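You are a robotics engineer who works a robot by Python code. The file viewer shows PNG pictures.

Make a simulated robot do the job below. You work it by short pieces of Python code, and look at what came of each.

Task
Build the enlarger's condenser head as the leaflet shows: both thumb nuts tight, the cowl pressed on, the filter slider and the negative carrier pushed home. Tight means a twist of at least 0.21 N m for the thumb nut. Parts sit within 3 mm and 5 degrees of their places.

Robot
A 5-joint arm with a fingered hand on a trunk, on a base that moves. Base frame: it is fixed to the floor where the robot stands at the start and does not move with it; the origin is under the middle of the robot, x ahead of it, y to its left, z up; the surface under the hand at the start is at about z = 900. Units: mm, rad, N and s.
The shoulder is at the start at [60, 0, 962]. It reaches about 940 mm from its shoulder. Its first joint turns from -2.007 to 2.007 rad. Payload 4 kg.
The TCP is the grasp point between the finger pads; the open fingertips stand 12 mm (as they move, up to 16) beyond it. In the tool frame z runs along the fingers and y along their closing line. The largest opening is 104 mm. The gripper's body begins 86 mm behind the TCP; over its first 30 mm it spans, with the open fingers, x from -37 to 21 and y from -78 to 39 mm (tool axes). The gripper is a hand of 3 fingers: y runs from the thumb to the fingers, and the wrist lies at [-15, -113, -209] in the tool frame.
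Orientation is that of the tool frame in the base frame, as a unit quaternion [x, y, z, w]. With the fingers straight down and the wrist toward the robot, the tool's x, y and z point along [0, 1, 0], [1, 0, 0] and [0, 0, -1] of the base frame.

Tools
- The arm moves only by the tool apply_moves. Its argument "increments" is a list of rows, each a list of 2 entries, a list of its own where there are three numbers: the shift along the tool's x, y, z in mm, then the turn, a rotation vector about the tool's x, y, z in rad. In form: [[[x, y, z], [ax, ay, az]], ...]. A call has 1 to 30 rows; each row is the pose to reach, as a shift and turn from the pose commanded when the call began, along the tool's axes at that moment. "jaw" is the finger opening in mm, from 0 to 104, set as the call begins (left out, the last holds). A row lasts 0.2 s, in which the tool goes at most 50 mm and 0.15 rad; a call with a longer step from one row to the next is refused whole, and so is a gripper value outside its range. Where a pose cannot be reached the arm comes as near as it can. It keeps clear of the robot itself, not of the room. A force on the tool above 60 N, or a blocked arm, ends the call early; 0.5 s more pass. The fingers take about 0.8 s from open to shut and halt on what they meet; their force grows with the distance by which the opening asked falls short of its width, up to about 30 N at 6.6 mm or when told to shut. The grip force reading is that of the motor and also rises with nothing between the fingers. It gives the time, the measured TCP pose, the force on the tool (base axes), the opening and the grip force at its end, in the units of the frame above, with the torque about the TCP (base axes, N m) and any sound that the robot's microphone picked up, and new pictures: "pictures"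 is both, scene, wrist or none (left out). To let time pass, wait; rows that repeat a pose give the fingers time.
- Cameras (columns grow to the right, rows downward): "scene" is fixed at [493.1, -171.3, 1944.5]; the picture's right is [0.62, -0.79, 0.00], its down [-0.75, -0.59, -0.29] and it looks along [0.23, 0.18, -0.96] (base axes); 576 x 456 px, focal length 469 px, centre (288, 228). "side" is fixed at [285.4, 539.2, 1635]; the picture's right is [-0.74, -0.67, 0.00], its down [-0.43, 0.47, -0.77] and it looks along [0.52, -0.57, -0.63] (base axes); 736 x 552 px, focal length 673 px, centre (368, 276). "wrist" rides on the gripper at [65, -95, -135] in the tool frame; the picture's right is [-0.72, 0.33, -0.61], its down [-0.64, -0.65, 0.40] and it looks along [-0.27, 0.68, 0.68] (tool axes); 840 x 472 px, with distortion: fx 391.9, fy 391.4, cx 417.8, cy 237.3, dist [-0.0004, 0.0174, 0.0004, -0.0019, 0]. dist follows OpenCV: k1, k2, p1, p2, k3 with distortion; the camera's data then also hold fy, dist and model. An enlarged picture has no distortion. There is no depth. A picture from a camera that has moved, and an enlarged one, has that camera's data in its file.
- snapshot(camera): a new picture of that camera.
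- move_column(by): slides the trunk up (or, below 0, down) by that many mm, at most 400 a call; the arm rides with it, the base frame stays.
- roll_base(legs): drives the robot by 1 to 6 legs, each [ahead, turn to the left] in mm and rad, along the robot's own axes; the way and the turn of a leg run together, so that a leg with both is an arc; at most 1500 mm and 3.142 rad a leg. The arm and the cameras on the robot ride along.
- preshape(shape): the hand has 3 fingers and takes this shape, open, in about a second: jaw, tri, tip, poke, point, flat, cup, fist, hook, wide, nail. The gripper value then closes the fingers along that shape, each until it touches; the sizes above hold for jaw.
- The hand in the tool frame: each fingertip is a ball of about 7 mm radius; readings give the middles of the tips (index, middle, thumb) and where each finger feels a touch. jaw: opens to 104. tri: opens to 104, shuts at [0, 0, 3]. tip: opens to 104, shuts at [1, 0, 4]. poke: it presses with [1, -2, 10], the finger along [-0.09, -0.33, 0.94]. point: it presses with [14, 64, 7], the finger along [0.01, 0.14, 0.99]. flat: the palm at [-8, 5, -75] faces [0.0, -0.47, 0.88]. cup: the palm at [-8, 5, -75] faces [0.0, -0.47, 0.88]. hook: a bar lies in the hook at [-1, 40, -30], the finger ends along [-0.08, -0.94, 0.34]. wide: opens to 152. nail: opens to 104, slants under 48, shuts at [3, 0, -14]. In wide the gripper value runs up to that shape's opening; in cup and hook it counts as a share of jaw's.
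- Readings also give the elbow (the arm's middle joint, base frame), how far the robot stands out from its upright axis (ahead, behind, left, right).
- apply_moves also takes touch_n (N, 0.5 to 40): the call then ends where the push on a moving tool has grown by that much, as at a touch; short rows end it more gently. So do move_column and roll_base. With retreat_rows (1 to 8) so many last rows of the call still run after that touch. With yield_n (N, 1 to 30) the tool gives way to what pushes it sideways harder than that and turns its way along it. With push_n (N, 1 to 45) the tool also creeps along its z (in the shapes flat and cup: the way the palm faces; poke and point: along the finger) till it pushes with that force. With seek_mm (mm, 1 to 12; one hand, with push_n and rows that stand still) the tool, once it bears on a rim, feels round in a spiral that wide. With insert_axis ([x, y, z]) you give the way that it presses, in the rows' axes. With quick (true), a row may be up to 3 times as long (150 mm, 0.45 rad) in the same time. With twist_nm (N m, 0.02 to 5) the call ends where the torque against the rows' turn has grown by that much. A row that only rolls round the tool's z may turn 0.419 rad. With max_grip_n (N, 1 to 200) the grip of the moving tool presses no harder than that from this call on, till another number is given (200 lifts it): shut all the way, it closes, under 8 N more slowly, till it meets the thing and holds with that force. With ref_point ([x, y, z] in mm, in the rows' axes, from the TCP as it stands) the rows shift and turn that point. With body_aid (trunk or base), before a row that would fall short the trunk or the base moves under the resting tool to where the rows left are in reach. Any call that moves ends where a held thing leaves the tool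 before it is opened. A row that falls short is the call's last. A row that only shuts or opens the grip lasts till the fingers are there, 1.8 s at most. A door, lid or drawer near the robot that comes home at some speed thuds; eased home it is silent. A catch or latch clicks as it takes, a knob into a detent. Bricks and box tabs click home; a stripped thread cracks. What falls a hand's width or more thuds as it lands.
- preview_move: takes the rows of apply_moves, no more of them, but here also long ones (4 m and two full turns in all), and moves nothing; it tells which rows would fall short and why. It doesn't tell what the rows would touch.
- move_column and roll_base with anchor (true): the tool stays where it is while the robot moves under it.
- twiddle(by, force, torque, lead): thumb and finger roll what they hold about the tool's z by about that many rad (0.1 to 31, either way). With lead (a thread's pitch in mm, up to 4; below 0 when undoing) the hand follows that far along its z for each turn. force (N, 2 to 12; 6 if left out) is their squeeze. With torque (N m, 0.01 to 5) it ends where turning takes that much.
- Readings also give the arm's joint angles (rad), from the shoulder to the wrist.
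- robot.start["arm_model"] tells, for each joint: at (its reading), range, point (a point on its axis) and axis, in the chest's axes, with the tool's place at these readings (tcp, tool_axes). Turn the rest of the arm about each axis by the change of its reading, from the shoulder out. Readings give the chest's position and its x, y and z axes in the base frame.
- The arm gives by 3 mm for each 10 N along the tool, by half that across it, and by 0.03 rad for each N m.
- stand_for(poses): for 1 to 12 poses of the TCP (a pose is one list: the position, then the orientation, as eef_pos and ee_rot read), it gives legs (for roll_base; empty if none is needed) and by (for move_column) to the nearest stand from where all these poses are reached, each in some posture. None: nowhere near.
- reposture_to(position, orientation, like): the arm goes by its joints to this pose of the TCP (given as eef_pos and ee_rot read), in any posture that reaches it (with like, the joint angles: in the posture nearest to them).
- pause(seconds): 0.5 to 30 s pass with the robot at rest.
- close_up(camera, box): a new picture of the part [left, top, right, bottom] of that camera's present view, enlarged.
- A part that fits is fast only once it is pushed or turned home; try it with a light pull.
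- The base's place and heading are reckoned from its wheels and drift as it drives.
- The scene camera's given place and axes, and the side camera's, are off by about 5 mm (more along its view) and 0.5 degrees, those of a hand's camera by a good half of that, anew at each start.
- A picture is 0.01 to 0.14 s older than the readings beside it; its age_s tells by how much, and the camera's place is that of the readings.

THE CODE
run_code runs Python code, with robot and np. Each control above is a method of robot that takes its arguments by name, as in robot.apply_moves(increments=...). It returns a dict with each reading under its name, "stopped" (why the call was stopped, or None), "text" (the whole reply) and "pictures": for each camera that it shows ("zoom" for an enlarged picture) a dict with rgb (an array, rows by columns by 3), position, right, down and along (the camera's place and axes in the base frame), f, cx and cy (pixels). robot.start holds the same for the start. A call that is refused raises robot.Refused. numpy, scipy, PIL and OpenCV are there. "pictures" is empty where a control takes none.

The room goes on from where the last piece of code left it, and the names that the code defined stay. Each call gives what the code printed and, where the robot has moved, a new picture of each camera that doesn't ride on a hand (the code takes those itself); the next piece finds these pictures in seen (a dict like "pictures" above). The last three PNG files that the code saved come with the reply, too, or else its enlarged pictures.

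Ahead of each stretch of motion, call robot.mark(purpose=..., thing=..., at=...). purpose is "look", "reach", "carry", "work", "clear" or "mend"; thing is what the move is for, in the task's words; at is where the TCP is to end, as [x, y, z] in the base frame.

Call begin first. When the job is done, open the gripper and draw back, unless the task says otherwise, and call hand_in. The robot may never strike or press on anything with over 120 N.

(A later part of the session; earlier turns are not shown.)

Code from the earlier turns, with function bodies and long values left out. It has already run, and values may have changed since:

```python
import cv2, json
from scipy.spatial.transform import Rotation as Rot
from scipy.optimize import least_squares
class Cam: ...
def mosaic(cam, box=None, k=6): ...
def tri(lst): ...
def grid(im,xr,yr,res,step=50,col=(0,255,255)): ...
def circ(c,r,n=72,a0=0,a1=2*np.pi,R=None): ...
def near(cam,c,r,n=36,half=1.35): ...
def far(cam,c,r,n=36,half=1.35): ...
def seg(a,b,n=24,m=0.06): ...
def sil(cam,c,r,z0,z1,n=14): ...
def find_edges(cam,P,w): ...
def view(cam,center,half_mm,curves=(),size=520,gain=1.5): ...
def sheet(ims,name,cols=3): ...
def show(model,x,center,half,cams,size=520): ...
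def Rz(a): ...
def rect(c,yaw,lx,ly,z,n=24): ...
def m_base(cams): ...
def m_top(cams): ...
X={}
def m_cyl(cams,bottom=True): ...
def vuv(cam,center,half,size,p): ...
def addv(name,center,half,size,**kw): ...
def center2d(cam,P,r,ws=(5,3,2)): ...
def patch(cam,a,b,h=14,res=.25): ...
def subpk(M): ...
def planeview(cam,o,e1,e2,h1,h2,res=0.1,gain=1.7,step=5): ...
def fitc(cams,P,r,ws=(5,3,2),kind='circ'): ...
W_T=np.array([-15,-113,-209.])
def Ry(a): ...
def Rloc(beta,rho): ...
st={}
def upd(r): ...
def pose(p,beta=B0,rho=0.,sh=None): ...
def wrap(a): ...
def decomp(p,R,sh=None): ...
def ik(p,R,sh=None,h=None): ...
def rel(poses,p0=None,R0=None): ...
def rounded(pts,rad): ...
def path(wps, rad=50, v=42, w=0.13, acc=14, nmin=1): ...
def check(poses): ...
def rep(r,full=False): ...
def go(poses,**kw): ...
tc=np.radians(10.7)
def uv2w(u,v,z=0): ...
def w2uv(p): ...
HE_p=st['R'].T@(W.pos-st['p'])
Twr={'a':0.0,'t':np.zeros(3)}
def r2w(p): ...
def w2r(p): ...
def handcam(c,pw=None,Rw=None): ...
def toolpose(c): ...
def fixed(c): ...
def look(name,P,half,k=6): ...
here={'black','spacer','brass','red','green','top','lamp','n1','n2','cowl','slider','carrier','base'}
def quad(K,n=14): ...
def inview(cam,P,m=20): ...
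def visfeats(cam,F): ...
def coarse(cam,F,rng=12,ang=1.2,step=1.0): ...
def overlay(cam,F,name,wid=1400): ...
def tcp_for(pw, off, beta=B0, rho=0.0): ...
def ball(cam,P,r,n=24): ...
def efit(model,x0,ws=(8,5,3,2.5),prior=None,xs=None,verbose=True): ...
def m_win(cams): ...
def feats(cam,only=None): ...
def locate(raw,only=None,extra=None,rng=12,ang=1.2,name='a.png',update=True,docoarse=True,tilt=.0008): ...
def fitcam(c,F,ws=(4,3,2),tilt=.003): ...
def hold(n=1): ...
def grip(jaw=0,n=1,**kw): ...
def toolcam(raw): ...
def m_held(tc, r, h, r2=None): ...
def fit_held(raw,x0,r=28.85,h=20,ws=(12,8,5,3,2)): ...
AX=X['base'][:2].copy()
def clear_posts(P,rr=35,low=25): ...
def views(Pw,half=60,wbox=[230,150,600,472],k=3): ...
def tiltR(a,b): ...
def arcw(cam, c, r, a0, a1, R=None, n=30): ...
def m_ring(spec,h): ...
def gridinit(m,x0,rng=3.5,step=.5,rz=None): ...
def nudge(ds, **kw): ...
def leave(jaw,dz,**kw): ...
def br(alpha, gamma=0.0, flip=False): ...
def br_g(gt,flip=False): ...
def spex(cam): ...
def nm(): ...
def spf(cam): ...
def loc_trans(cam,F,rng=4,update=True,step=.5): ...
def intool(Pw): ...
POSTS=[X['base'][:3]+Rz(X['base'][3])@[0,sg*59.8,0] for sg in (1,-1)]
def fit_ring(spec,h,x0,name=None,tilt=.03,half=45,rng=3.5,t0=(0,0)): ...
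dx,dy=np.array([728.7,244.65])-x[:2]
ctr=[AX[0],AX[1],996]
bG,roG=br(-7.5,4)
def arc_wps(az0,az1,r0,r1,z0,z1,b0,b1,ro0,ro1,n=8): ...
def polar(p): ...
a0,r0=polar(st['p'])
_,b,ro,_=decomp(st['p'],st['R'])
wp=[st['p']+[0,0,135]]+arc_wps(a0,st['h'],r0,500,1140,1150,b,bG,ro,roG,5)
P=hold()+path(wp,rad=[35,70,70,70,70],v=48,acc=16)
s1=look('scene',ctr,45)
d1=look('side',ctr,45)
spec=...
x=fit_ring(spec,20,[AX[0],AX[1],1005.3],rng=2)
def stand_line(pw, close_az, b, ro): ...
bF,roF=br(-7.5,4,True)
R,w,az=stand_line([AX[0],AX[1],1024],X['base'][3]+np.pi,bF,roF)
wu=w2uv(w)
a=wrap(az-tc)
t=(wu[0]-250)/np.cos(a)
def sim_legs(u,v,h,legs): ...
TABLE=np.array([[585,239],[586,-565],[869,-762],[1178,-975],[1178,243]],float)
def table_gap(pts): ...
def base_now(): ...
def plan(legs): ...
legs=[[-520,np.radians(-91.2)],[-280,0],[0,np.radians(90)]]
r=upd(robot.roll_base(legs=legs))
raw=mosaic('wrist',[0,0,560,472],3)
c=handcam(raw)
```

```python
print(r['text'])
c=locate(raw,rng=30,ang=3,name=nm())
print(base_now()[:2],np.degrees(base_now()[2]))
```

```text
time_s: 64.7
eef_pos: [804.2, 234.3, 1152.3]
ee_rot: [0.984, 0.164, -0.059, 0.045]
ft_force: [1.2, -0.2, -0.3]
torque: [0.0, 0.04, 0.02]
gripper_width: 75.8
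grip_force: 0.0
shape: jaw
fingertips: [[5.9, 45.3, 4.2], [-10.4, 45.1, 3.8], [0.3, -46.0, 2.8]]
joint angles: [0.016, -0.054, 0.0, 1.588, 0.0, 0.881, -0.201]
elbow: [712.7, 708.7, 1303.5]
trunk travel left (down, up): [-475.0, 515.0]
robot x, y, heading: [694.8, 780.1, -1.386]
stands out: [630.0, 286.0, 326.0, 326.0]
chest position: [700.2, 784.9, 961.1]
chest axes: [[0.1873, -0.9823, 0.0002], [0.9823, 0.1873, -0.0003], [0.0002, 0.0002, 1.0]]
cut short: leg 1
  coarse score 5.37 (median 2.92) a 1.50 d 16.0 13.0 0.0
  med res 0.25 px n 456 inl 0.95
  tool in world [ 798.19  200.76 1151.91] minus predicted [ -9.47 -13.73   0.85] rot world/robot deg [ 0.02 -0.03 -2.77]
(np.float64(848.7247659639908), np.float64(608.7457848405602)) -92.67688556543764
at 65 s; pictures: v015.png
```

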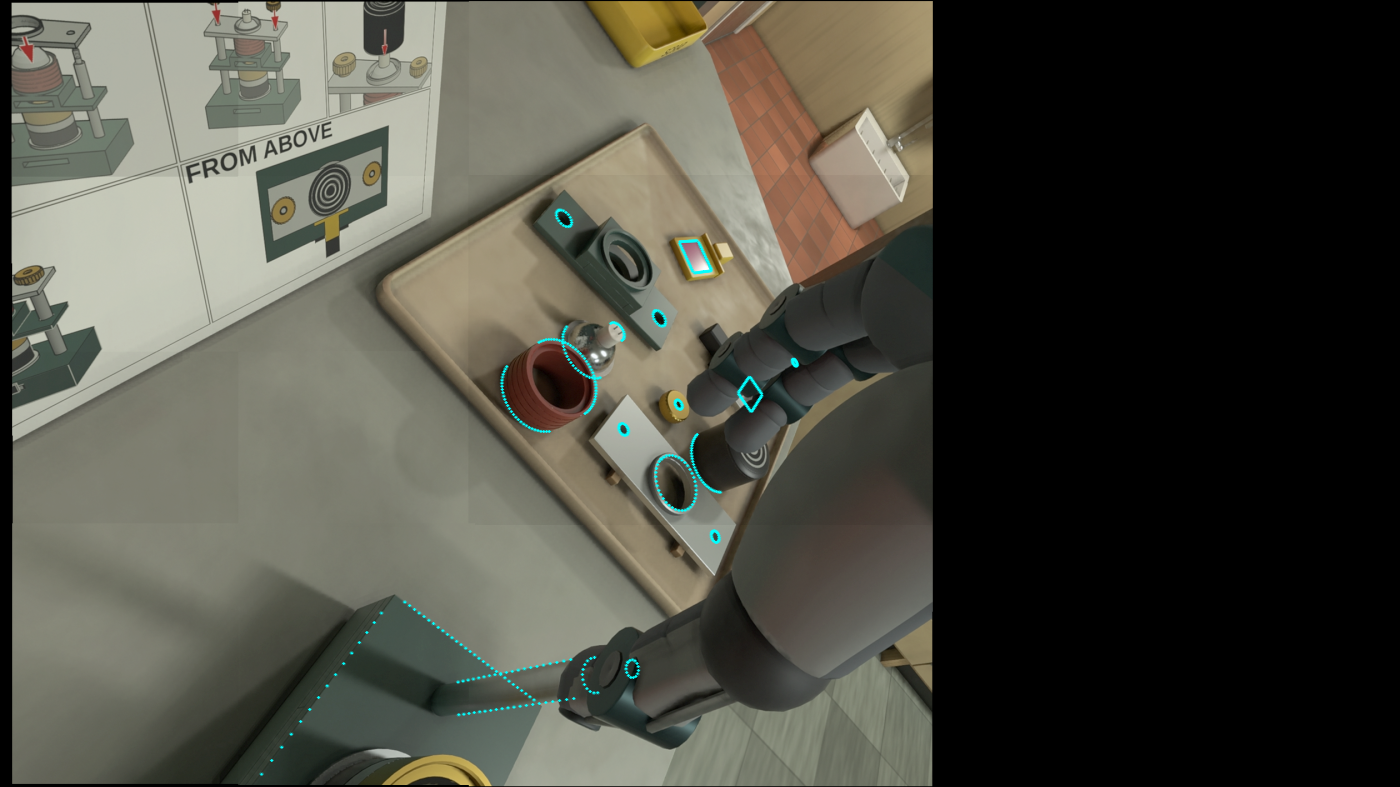

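```python
legs=[[64,np.radians(2.7)]]; plan(legs)
r=upd(robot.roll_base(legs=legs)); rep(r); print(base_now()[:2],np.degrees(base_now()[2]))
r=upd(robot.move_column(by=290,anchor=True)); rep(r); print(st['chest position'],st['trunk travel left (down, up)'])
raw=mosaic('wrist',[0,0,560,472],3); c=locate(raw,rng=8,ang=1.2,name=nm()); print(w2uv(r2w(st['sh'])))
GC=X['green'][:3].copy()
def solve_alpha(pw,off,close_az,gamma,flip=False,a0=0.):
    def f(a):
        b,ro=br(a[0],gamma,flip); R=pose(tcp_for(pw,off,b,ro),b,ro)
        return wrap(np.arctan2(R[1,1],R[0,1])+Twr['a']-close_az)
    return least_squares(f,[a0]).x[0]
al=solve_alpha([GC[0],GC[1],925],[-1.5,-1,3.5],X['green'][3]-np.pi/2,4); print('alpha',al,np.degrees(br(al,4,True)))
bG,roG=br(al,4); gg=tcp_for([GC[0],GC[1],925],[-1.5,-1,3.5],bG,roG); print(ik(gg,pose(gg,bG,roG)))
```

```text
end [847.24 544.77] -90.0 shoulder [847.27 484.77] gap 19
t 66.3 p [ 843.9  174.7 1152.4] az/beta/rho/off [-77.32  41.64 -11.37  -0.01] F [0.4, -0.2, -0.3] T [-0.01, 0.0, -0.04] w 75.8 g 0.0 stopped None
    fingertips: [[5.9, 45.3, 4.2], [-10.4, 45.1, 3.8], [0.3, -46.0, 2.8]]
(np.float64(845.4812859117127), np.float64(541.5524828146106)) -89.9695307272692
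t 71.0 p [ 843.5  175.6 1151.5] az/beta/rho/off [-77.37  41.64 -11.41   0.03] F [0.0, -0.1, -0.1] T [-0.01, 0.02, 0.01] w 75.8 g 0.1 stopped None
    fingertips: [[5.9, 45.3, 4.2], [-10.4, 45.1, 3.8], [0.3, -46.0, 2.8]]
[712.4, 720.9, 1250.9] [-765.0, 225.0]
  coarse score 5.62 (median 4.52) a -0.60 d 0.0 -2.0 0.0
  med res 0.28 px n 387 inl 0.92
  tool in world [ 833.87  141.24 1150.47] minus predicted [-0.74  1.02 -0.64] rot world/robot deg [ 0.06 -0.04 -2.64]
[ 844.01  484.8  1249.85]
alpha -7.207936156536444 [-41.55 169.1 ]
(array([-0.  ,  1.4 ,  0.69,  0.33, -0.19]), np.float64(678.2991523522344), np.float64(-7.423756323334027e-18))
at 71 s; pictures: scene, side, v016.png
```

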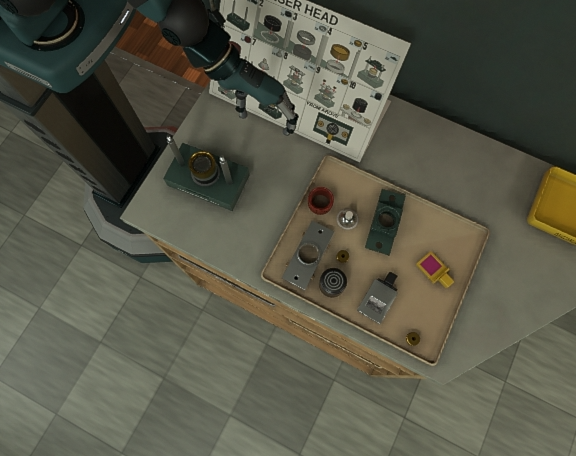

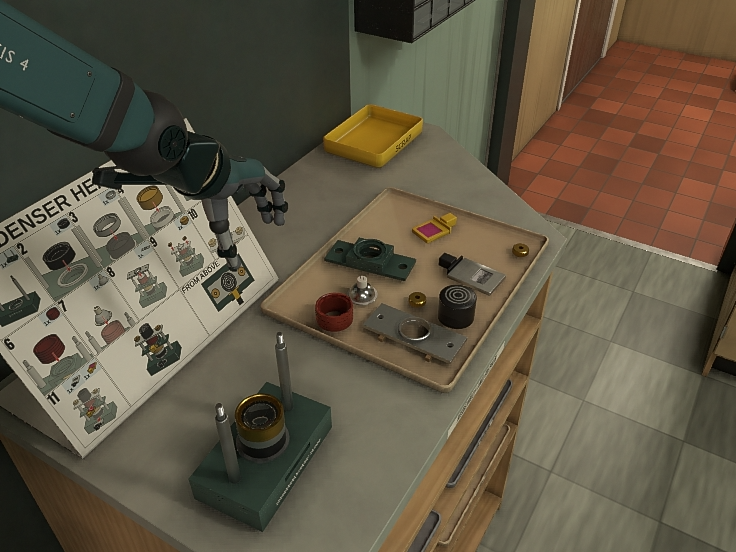

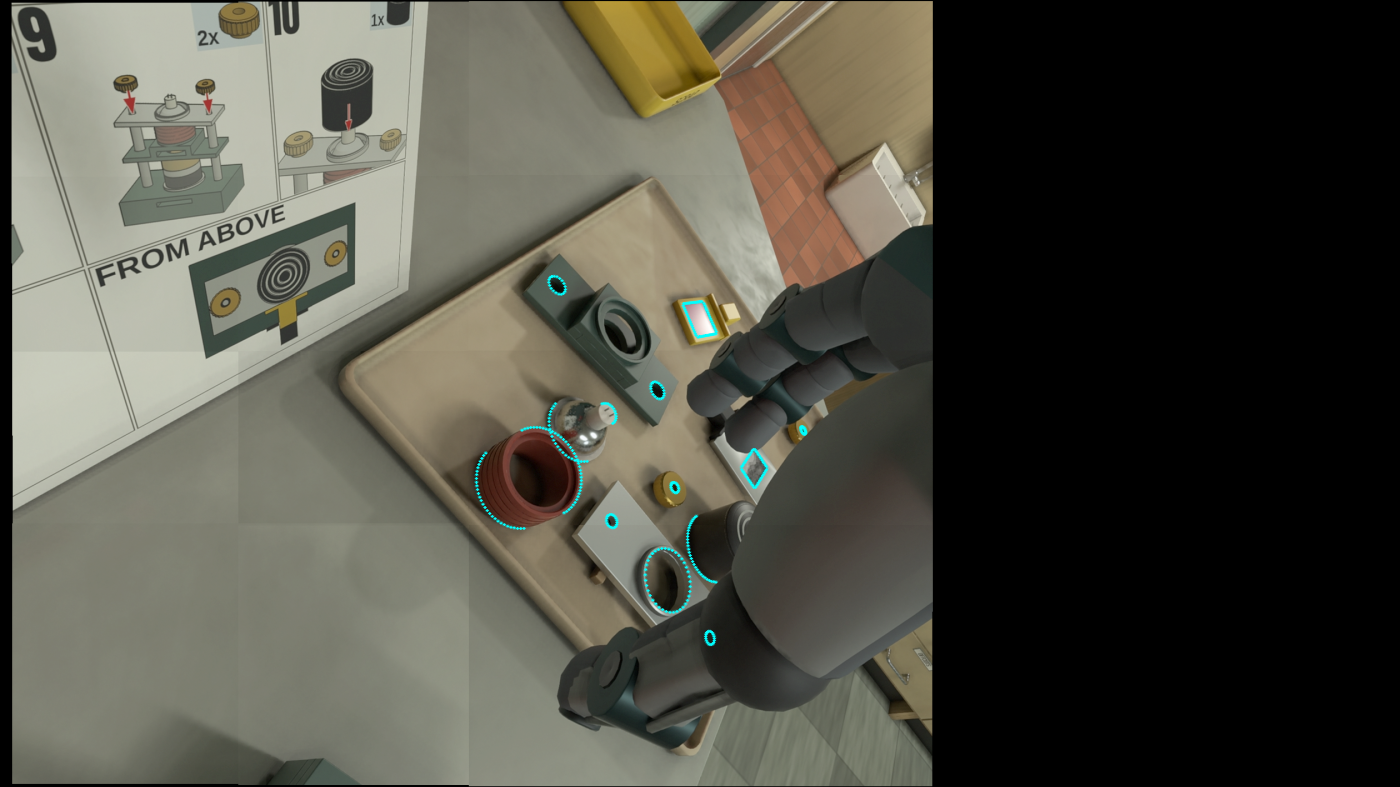

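```python
d=(gg-st['p'])[:2]; d/=np.linalg.norm(d)
P=path([np.r_[gg[:2]-d*25,gg[2]+105,bG,roG],np.r_[gg+[0,0,42],bG,roG]],rad=55); assert check(P)
r=go(P,jaw=76)
def gex(cam):
    x=X['green']; R=Rz(x[3]); c=x[:3]
    return [seg(c+R@[-33,29,17],c+R@[33,29,17],20),seg(c+R@[33,29,17],c+R@[33,-29,17],20),seg(c+R@[74.6,-29,0],c+R@[74.6,29,0],20),seg(c+R@[74.6,-29,0],c+R@[45,-29,0],12),seg(c+R@[74.6,29,-6.3],c+R@[10,29,-6.3],20),far(cam,c+[0,0,21],28.85,30,1.4)]
raw=mosaic('wrist',[100,100,560,472],4); c=locate(raw,rng=5,ang=.6,name=nm(),extra=gex)
pw,Rw=toolpose(c); tips=[pw+Rw@np.array(t) for t in st['fingertips']]
d1=look('side',pw-[0,0,15],70); s1=look('scene',pw-[0,0,15],70)
sheet([view(cc,pw-[0,0,15],68,[ball(cc,t,7) for t in tips],800) for cc in (d1,s1)],nm(),2)
```

```text
rows 11 ok jmin [-0.    0.22  0.76  0.05 -0.2 ] jmax [ 0.01  1.3   2.15  0.36 -0.19] dmax 672
t 73.5 p [ 923.3 -105.7  970.3] az/beta/rho/off [-76.21  41.4  -10.69  -0.02] F [0.7, 0.2, -1.1] T [0.0, 0.02, -0.01] w 75.8 g 0.2 stopped None
    fingertips: [[5.9, 45.3, 4.2], [-10.4, 45.1, 3.8], [0.3, -46.0, 2.8]]
    joints allow a turn about the tool's z of: [0.0, 0.0]
  coarse score 4.14 (median 2.99) a 0.30 d 0.0 0.0 -2.0
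  med res 0.32 px n 166 inl 0.79
  tool in world [ 900.15 -143.67  971.19] minus predicted [-0.48 -0.24  1.93] rot world/robot deg [-0.04 -0.05 -2.52]
at 74 s; pictures: scene, side, v017.png, v018.png
```

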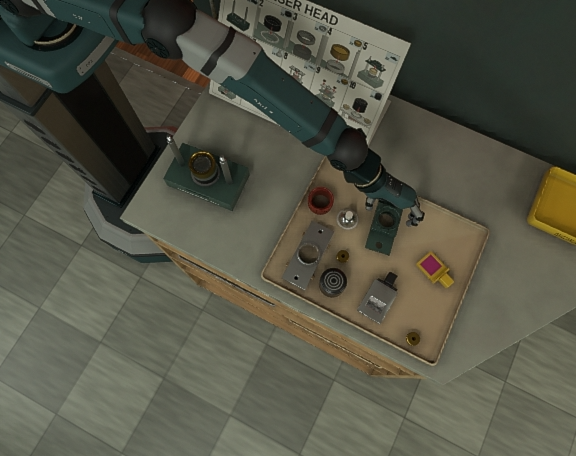

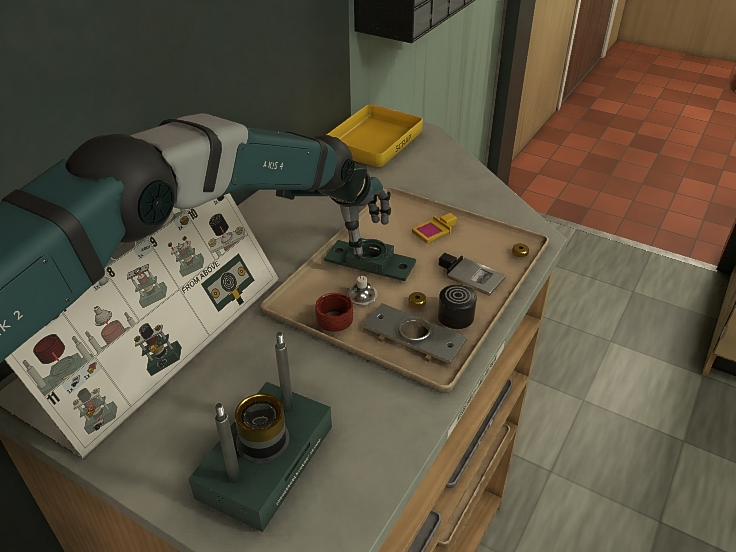

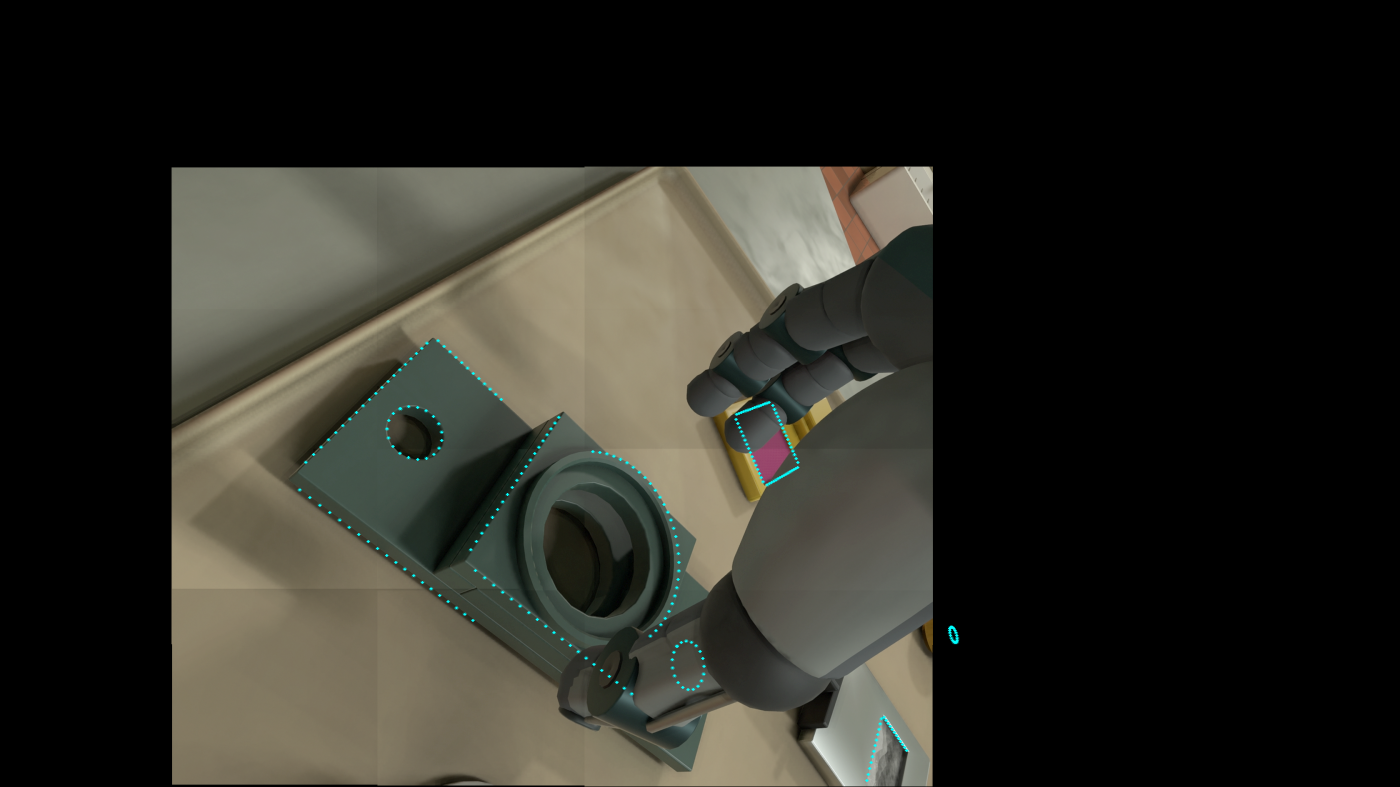

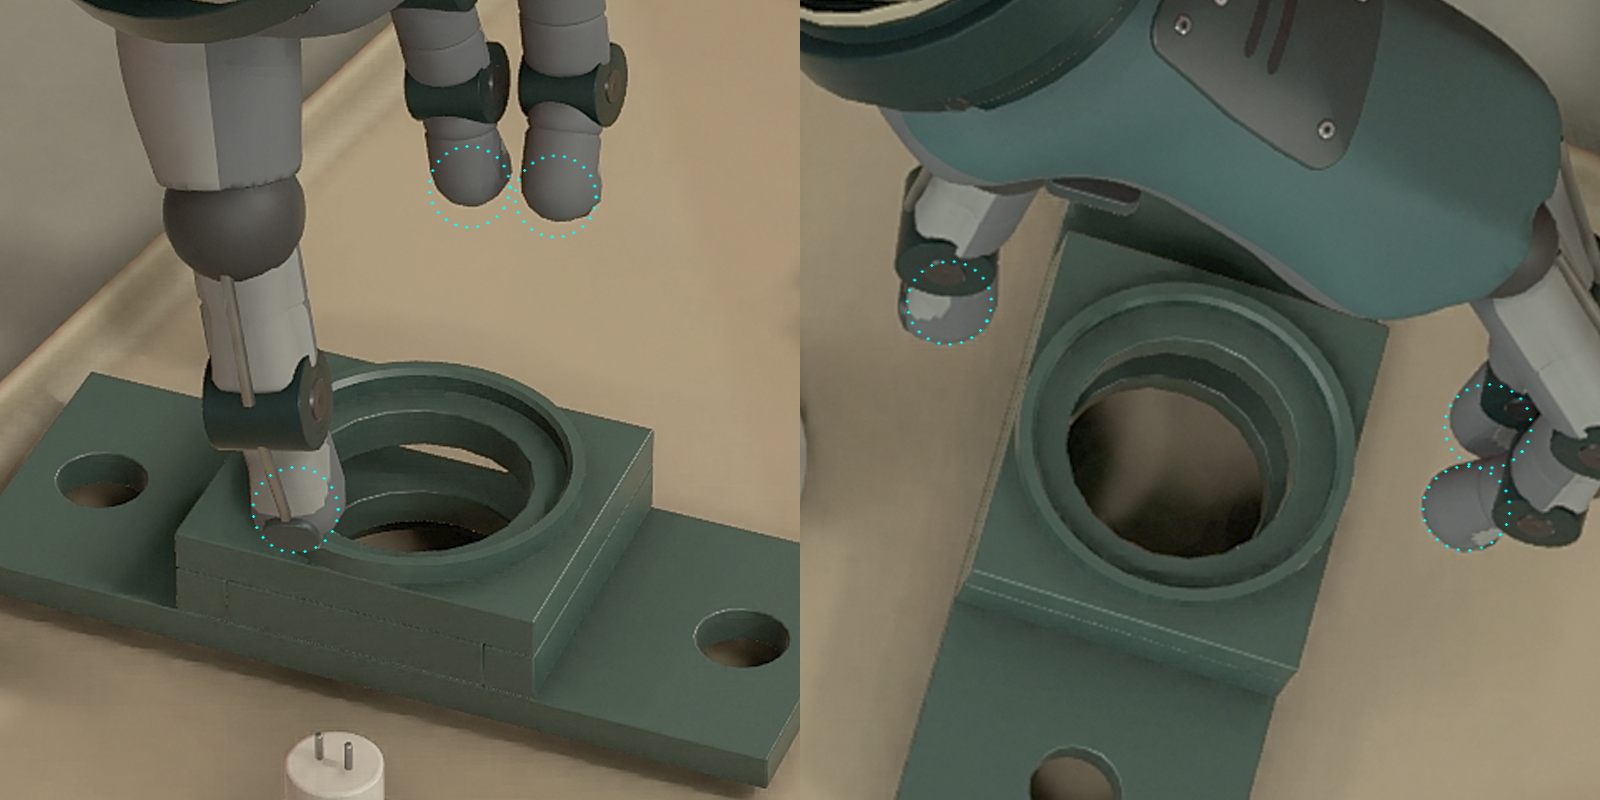

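```python
HE_p=HE_p+np.array([0,0,3.0]); Twr['t']=Twr['t']-3*(Rz(Twr['a'])@st['R'][:,2])
gpt=[GC[0],GC[1],924.3]; al=solve_alpha(gpt,[-1.5,-.5,4],X['green'][3]-np.pi/2,4,a0=-7); bG,roG=br(al,4); gg=tcp_for(gpt,[-1.5,-.5,4],bG,roG); print(al,gg)
r=go(path([np.r_[gg+[0,0,22],bG,roG],np.r_[gg,bG,roG]],rad=14,v=10,acc=6),touch_n=4)
if not r['stopped']: r=grip(0,max_grip_n=24)
s1=look('scene',GC,85); d1=look('side',GC,85); raw=mosaic('wrist',[100,100,560,472],4); c=handcam(raw)
sheet([view(cc,GC,82,gex(cc),620) for cc in (s1,d1,c)],nm())
```

```text
-7.105596296951554 [ 923.16 -107.38  924.24]
t 75.7 p [ 922.9 -108.8  925.9] az/beta/rho/off [-76.27  41.51 -10.82  -0.07] F [-0.1, 0.4, -0.7] T [-0.04, -0.05, -0.02] w 75.8 g 0.1 stopped None
    fingertips: [[5.9, 45.3, 4.2], [-10.4, 45.1, 3.8], [0.3, -46.0, 2.8]]
    joints allow a turn about the tool's z of: [0.0, 0.0]
t 77.2 p [ 922.8 -108.4  925.4] az/beta/rho/off [-76.24  41.5  -10.86  -0.18] F [0.0, 0.8, 0.3] T [0.01, 0.03, 0.02] w 51.4 g 24.3 stopped None
    mean force: [0.46, -0.18, 0.14]
    fingertips: [[5.2, 30.1, 3.5], [-11.1, 31.6, 4.1], [-0.6, -36.0, 2.2]]
    touch: [[5.9, 26.2, 1.0], [-11.8, 28.0, 1.5], [-0.4, -31.2, 3.3]]
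    joints allow a turn about the tool's z of: [0.0, 0.0]
at 77 s; pictures: scene, side, v019.png
```

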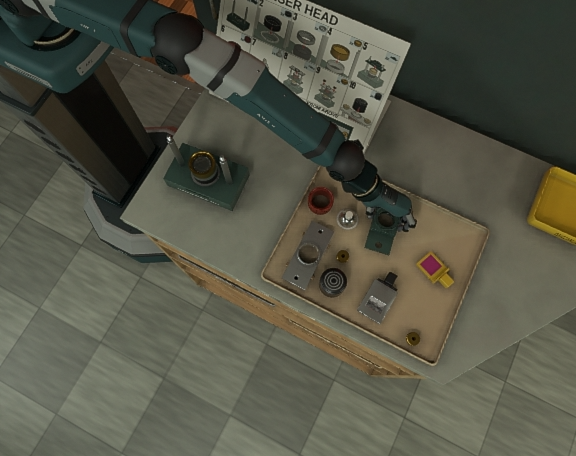

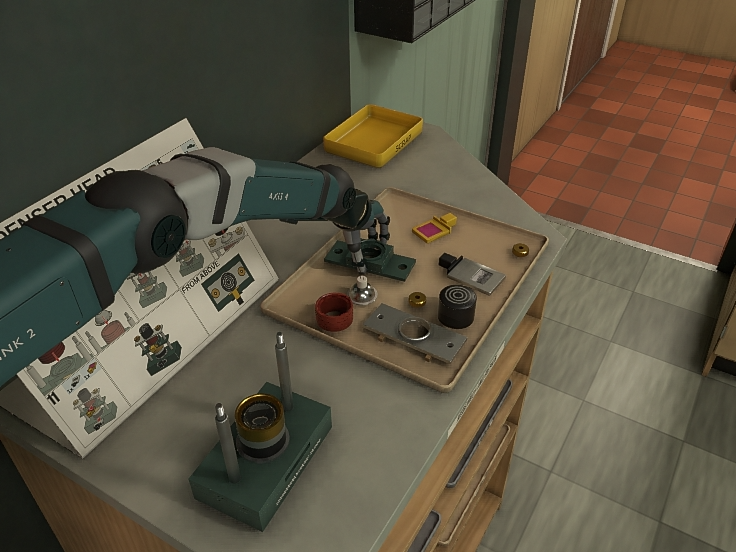

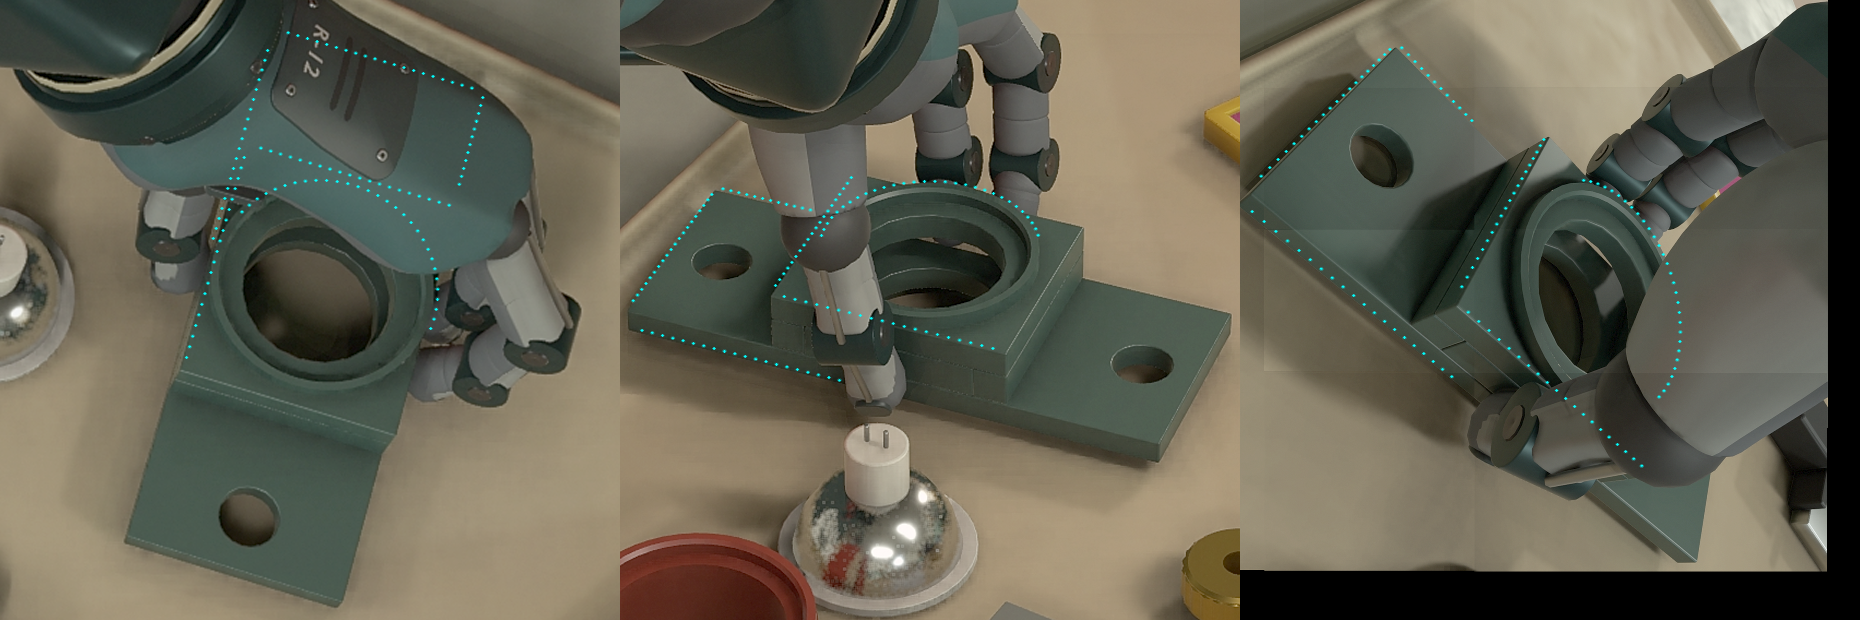

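```python
here.discard('green')
robot.mark(purpose='carry',thing='filter plate',at=w2r([AX[0],AX[1],1018]).tolist())
p=st['p']; a0,r0=polar(p); q=np.r_[st['sh'][:2]+520*np.array([np.cos(a0),np.sin(a0)]),1170]
P=path([p+[0,0,80],q],rad=55); assert check(P)
r=go(P)
# plate frame: x along its length, -y toward the slot, origin at wing top centre
def gcurves(cam,c,R,which):
    T=lambda P:np.asarray(P)@R.T+c; o=[]
    Rl=np.eye(3)
    lc=Cam(R.T@(cam.pos-c),cam.R@R,cam.f,cam.cx,cam.cy)
    for w in which:
        if w=='h+': o.append(T(circ([59.82,0,0],7.82,28)))
        elif w=='h-': o.append(T(circ([-59.82,0,0],7.82,28)))
        elif w=='col': o.append(T(arcw(lc,np.array([0,0,21.]),28.85,-180,-110)))
        else: o.append(T(seg(w[0],w[1],16)))
    return o
def m_rigid(c0,R0,spec,fun):
    def m(x):
        R=Rot.from_rotvec(x[3:6]).as_matrix()@R0
        return [(cam,P) for cam,which in spec for P in fun(cam,x[:3],R,which)]
    return m
def fit_rigid(c0,R0,spec,fun,rng=3,half=85,ws=(8,6,4,3,2),sr=.02,name=None,size=620,show=True):
    m=m_rigid(c0,R0,spec,fun); x=np.r_[c0,0,0,0]
    if rng: x=gridinit(m,x,rng)
    x1=x.copy(); x=efit(m,x,ws=ws,prior=lambda x:np.r_[(x[:3]-x1[:3])*.1,x[3:]/sr],xs=[1,1,1,.02,.02,.02])
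    R=Rot.from_rotvec(x[3:6]).as_matrix()@R0
    if show: sheet([view(cam,x[:3],half,[P for c_,P in m(x) if c_ is cam],size,1.8) for cam,_ in spec],name or nm(),len(spec))
    return x[:3],R
raw=mosaic('wrist',[100,100,560,472],5); tcam=toolcam(raw)
Rg_w=Rz(X['green'][3]); Rtool_pick=Rz(Twr['a'])@pose(gg,bG,roG)
R0=Rtool_pick.T@Rg_w; c0=np.array([-1.5,-1,4])+R0@[0,0,-2.4]
LG=74.6; WG=28.95
wspec=['h+',([LG,-WG,0],[LG,WG,0]),([LG,-WG,0],[42,-WG,0]),([LG,WG,-6.3],[12,WG,-6.3]),([32.9,WG,17],[32.9,-WG,17]),([32.9,WG,17],[8,WG,17]),'col',([-LG,WG,-6.3],[-55,WG,-6.3]),([-LG,WG,0],[-LG,10,0])]
Gc,GR=fit_rigid(c0,R0,[(tcam,wspec)],gcurves,rng=4,size=1000,half=95); print(Gc,c0,np.degrees(Rot.from_matrix(GR@R0.T).as_rotvec()))
```

```text
rows 12 ok jmin [-0.    0.19  0.7   0.1  -0.19] jmax [ 0.    1.38  2.1   0.35 -0.19] dmax 677
t 80.1 p [ 853.8  157.8 1170. ] az/beta/rho/off [-76.64  41.86 -11.09  -0.14] F [1.3, 0.1, -2.5] T [-0.04, -0.05, 0.01] w 46.2 g 23.5 stopped None
    fingertips: [[5.6, 28.1, 3.6], [-11.0, 29.9, 3.8], [0.4, -34.9, 2.8]]
    touch: [[6.1, 28.0, 2.4], [-11.2, 27.7, 3.2], [0.0, -30.6, 3.1]]
    joints allow a turn about the tool's z of: [0.0, 0.0]
  med res 0.40 px n 94 inl 0.78
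[-1.4  -2.44  8.67] [-1.2  -1.17  6.38] [-0.56 -0.43  0.14]
at 80 s; pictures: scene, side, v020.png
```

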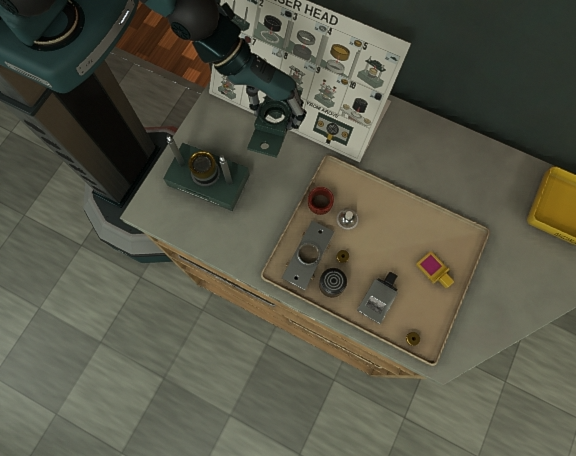

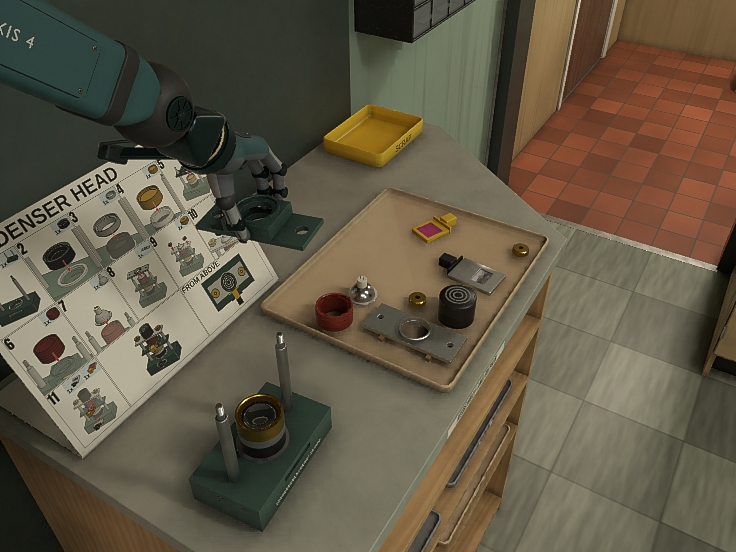

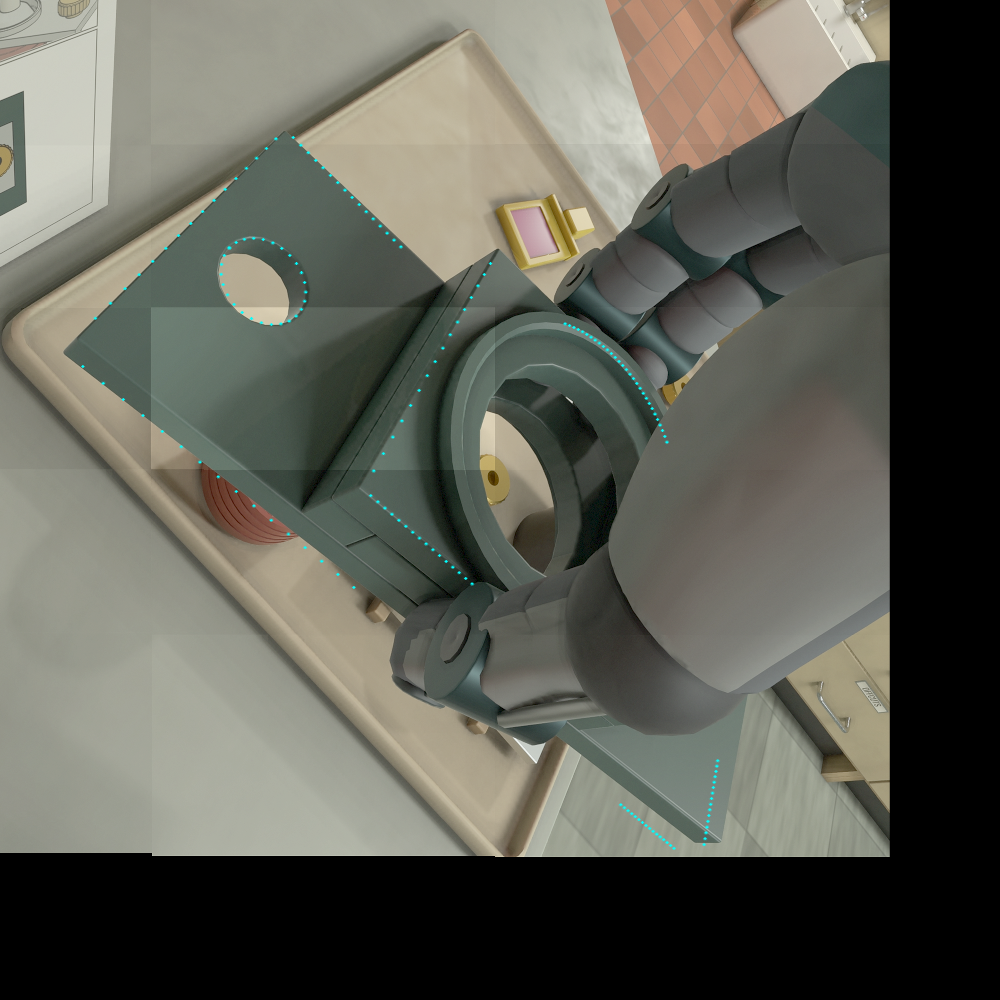

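```python
def pnp(c0,R0,items):
    def res(x):
        R=Rot.from_rotvec(x[3:]).as_matrix()@R0
        return np.concatenate([cam.proj(R@np.array(P,float)+x[:3])-uv for cam,P,uv in items])
    s=least_squares(res,np.r_[c0,0,0,0],x_scale=[1,1,1,.02,.02,.02]); print('pnp rms',np.sqrt(np.mean(s.fun**2)))
    return s.x[:3],Rot.from_rotvec(s.x[3:]).as_matrix()@R0
items=[(tcam,P,vuv(tcam,Gc,95,1000,q)) for P,q in [([LG,-WG,0],(285,131)),([LG,WG,-6.3],(63,353)),([32.9,-WG,17],(497,249)),([32.9,WG,17],(358,487)),([32.9,WG,0],(304,508)),([59.82,0,0],(263,281)),([-LG,WG,0],(720,841)),([-LG,WG,-6.3],(703,842))]]
c1,R1=pnp(c0,R0,items)
Gc,GR=fit_rigid(c1,R1,[(tcam,wspec)],gcurves,rng=0,size=1000,half=95); print(Gc,np.degrees(Rot.from_matrix(GR@R0.T).as_rotvec()))
gt=-GR[:,2]; print('down in tool',gt,np.degrees(br_g(gt)),np.degrees(br_g(gt,True)))
```

```text
pnp rms 4.7147686647855815
  med res 0.14 px n 150 inl 0.94
[-1.56 -1.21  7.15] [-2.94 -3.19  0.13]
down in tool [ 0.07 -0.02  1.  ] [38.24 -6.35] [-38.24 173.65]
at 80 s; pictures: v021.png
```

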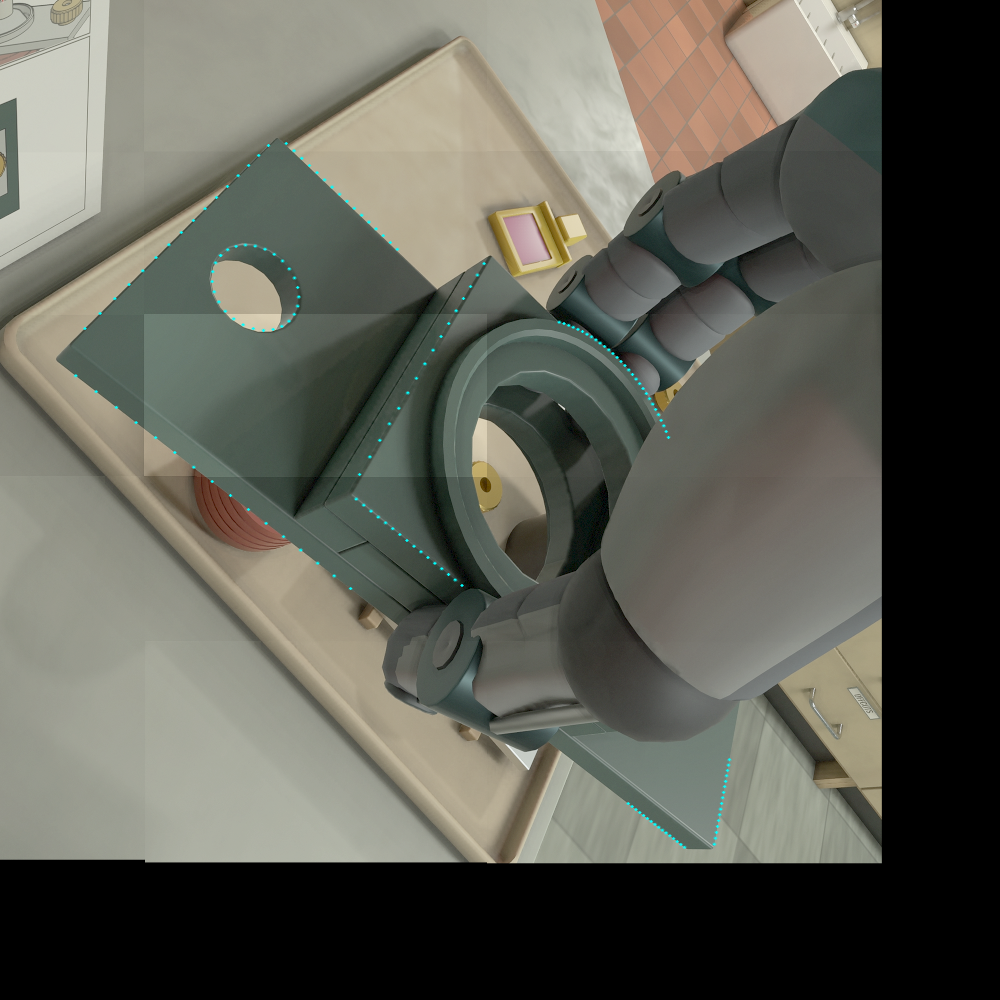

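```python
RGOAL=Rz(X['base'][3]-np.pi/2)   # plate x along the base, slot (-y) to the front
print('slot faces',np.degrees(np.arctan2(*(RGOAL@[0,-1,0])[1::-1])))
def stand_for_part(cw,Rgoal,pc,pR,b,ro):
    Rl=Rloc(b,ro); xl=(Rl@pR)[:,0]; az=np.arctan2(Rgoal[1,0],Rgoal[0,0])-np.arctan2(xl[1],xl[0]); R=Rz(az)@Rl
    p=np.asarray(cw)-R@pc; return p,R,p+R@W_T,wrap(az)
bF,roF=br_g(gt,True); roF=min(roF,np.radians(171))
p_,R_,w,az=stand_for_part([AX[0],AX[1],1011.7],RGOAL,Gc,GR,bF,roF)
wu=w2uv(w); a=az-tc; t=(wu[0]-233)/np.cos(a); shF=wu[:2]-t*np.array([np.cos(a),np.sin(a)]); print('az table',np.degrees(a),'shoulder',shF,t)
u,v,h=base_now(); print(u,v,np.degrees(h))
legs=[[-62,0],[0,-np.pi-h],[285,0],[325*np.pi/2,np.pi/2],[82,0]]
pts=plan(legs)
```

```text
slot faces -164.38105605983205
az table -2.3920100438867347 shoulder [233.  134.3] 644.2690685738172
841.9917025124023 544.6647779061097 -89.73269938357494
end [231.68 199.64] -90.0 shoulder [231.68 139.64] gap 19
at 80 s; pictures: none, as the robot has not moved
```

```python
legs=[[-66,0],[0,-np.pi-h],[283,0],[328*np.pi/2,np.pi/2],[70,0]]
pts=plan(legs)
r=upd(robot.roll_base(legs=legs)); rep(r); print(st['robot x, y, heading'],base_now()[:2],np.degrees(base_now()[2]))
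raw=mosaic('wrist',[0,0,560,472],3); c=handcam(raw); overlay(c,visfeats(c,feats(c)),nm());
```

```text
end [230.66 212.64] -90.0 shoulder [230.66 152.64] gap 20
t 91.5 p [ 375.  -323.1 1169.3] az/beta/rho/off [-75.09  41.66 -10.94  -0.05] F [1.5, 0.6, -1.1] T [-0.02, 0.0, -0.04] w 44.3 g 23.9 stopped None
    fingertips: [[5.8, 29.4, 4.2], [-11.0, 29.9, 3.8], [0.2, -33.6, 3.3]]
    touch: [[6.1, 28.8, 2.4], [-10.5, 29.2, 4.4], [0.3, -29.4, 2.6]]
    cut short: leg 4
[219.4, 236.1, -1.312] (np.float64(249.82690295870788), np.float64(185.5055511423628)) -88.3555249865304
at 92 s; pictures: scene, side, v022.png
```

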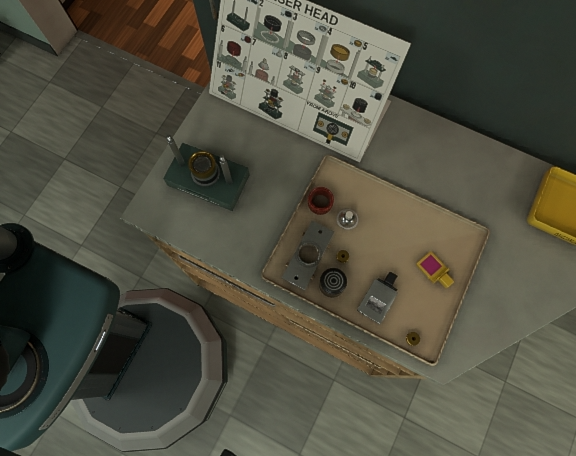

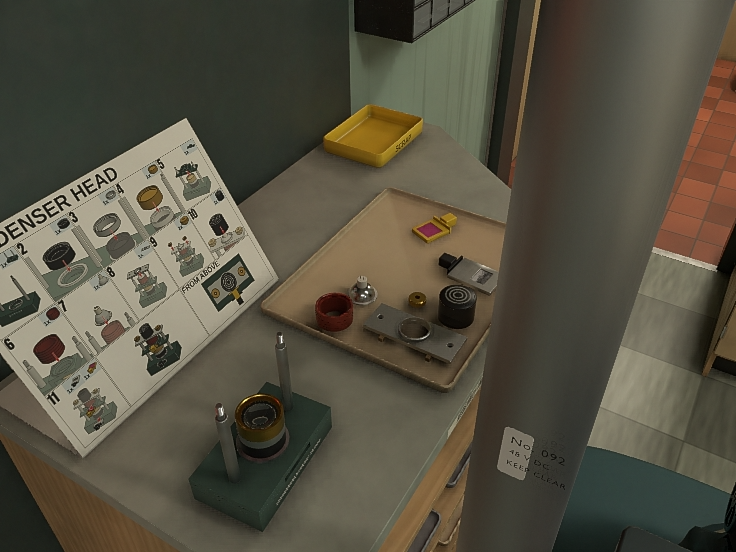

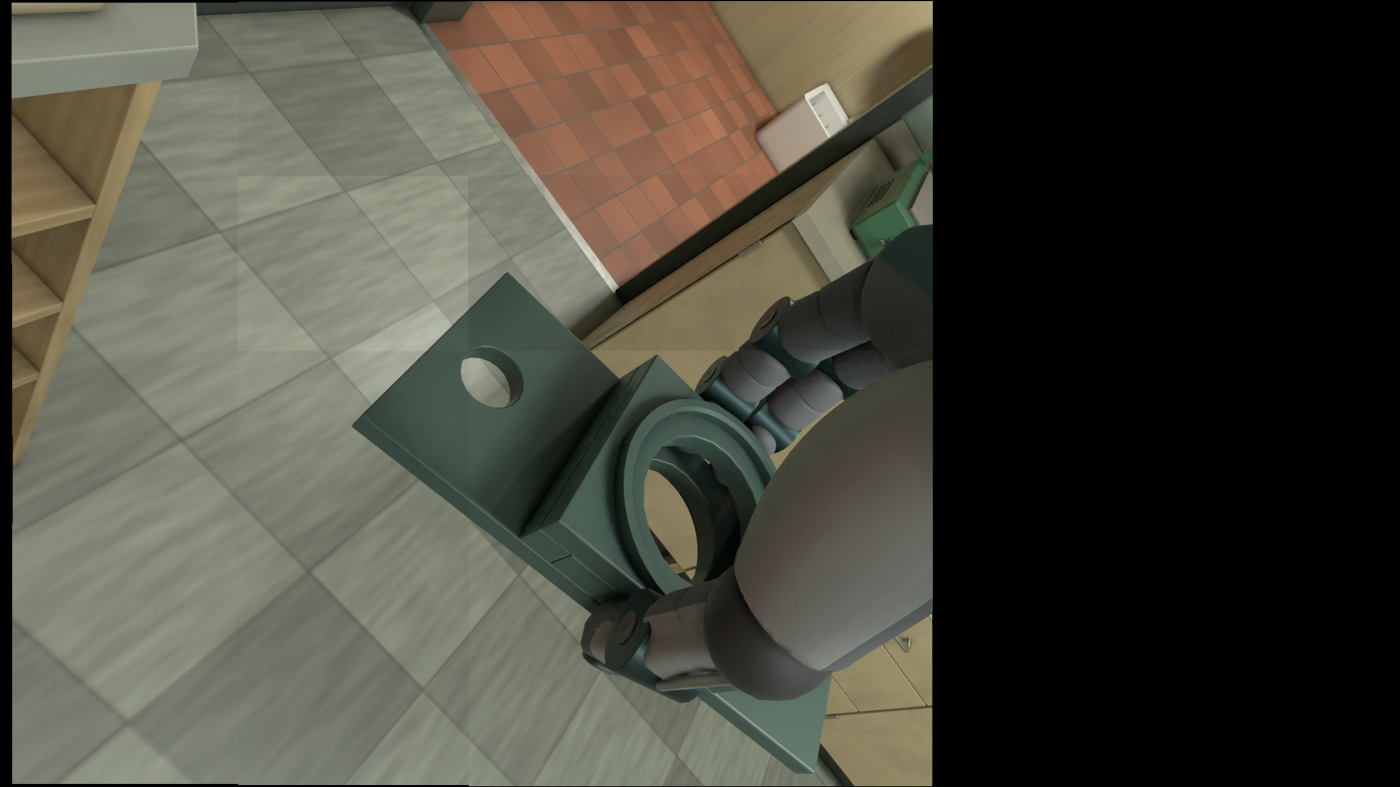

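```python
tcam=toolcam(raw)
Gc2,GR2=fit_rigid(Gc,GR,[(tcam,wspec)],gcurves,rng=3,size=800,half=95,ws=(10,8,6,4,3,2)); print(Gc2,np.degrees(Rot.from_matrix(GR2@GR.T).as_rotvec()))
gt=-GR2[:,2]; print('down in tool',gt,np.degrees(br_g(gt)),np.degrees(br_g(gt,True)))
bF,roF=br_g(gt,True); roF=min(roF%(2*np.pi),np.radians(171))
gF=tcp_for([AX[0],AX[1],1083.3+6.3+28],Gc2,bF,roF)
a0,r0=polar(st['p']); a1,r1=polar(gF); _,b0,ro0,_=decomp(st['p'],st['R'])
wp=[]
for t in np.linspace(0,1,25)[1:]:
    ro=ro0+(roF-ro0)*t
    # pitch that keeps the plate as level as the roll allows
    bs=np.linspace(-.9,.9,181); b=bs[np.argmin([(Rloc(b_,ro)@gt)[2] for b_ in bs])]
    s=t*t*(3-2*t); az=a0+(a1-a0)*t; rr=r0+(r1-r0)*t
    wp.append(np.r_[st['sh'][:2]+rr*np.array([np.cos(az),np.sin(az)]),1170+(gF[2]+25-1170)*t**3,b,ro])
wp[-1][3]=bF; wp.append(np.r_[gF,bF,roF])
P=path(wp,rad=15,v=45,w=.145,acc=20); check(P)
print('max tilt',max(np.degrees(np.arccos(-(R@gt)[2])) for p,R in P))
def plate_low(P,pc,pR):
    out=[]
    for p,R in P:
        K=np.array([r2w(p+R@(pc+pR@np.array([a*75,b*29,-6.3]))) for a in np.linspace(-1,1,11) for b in (-1,0,1)])
        out.append(min(np.min(np.linalg.norm(K-[c_[0],c_[1],1083],axis=1)) for c_ in POSTS))
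    return np.round(out)
print(plate_low(P,Gc2,GR2)); print(robot.preview_move(increments=rel(P[:30]))['text'])
```

```text
med res 0.34 px n 163 inl 0.74
[-1.4  -0.58  6.92] [ 0.28  0.18 -0.08]
down in tool [ 0.07 -0.02  1.  ] [38.54 -6.59] [-38.54 173.41]
rows 20 ok jmin [-1.52  0.2   1.08  0.17 -0.12] jmax [-0.03  0.89  2.08  1.88  2.98] dmax 634
max tilt 38.51533136696919
[574. 546. 514. 485. 456. 429. 401. 365. 327. 288. 252. 215. 179. 142. 110.  84.  66.  54.  46.  27.]
every row is in reach
fingertips at the last pose, as now bent (base frame): [[708.0, 258.0, 1117.0], [702.0, 274.0, 1118.0], [766.0, 284.0, 1117.0]]
at 92 s; pictures: scene, side, v023.png
```

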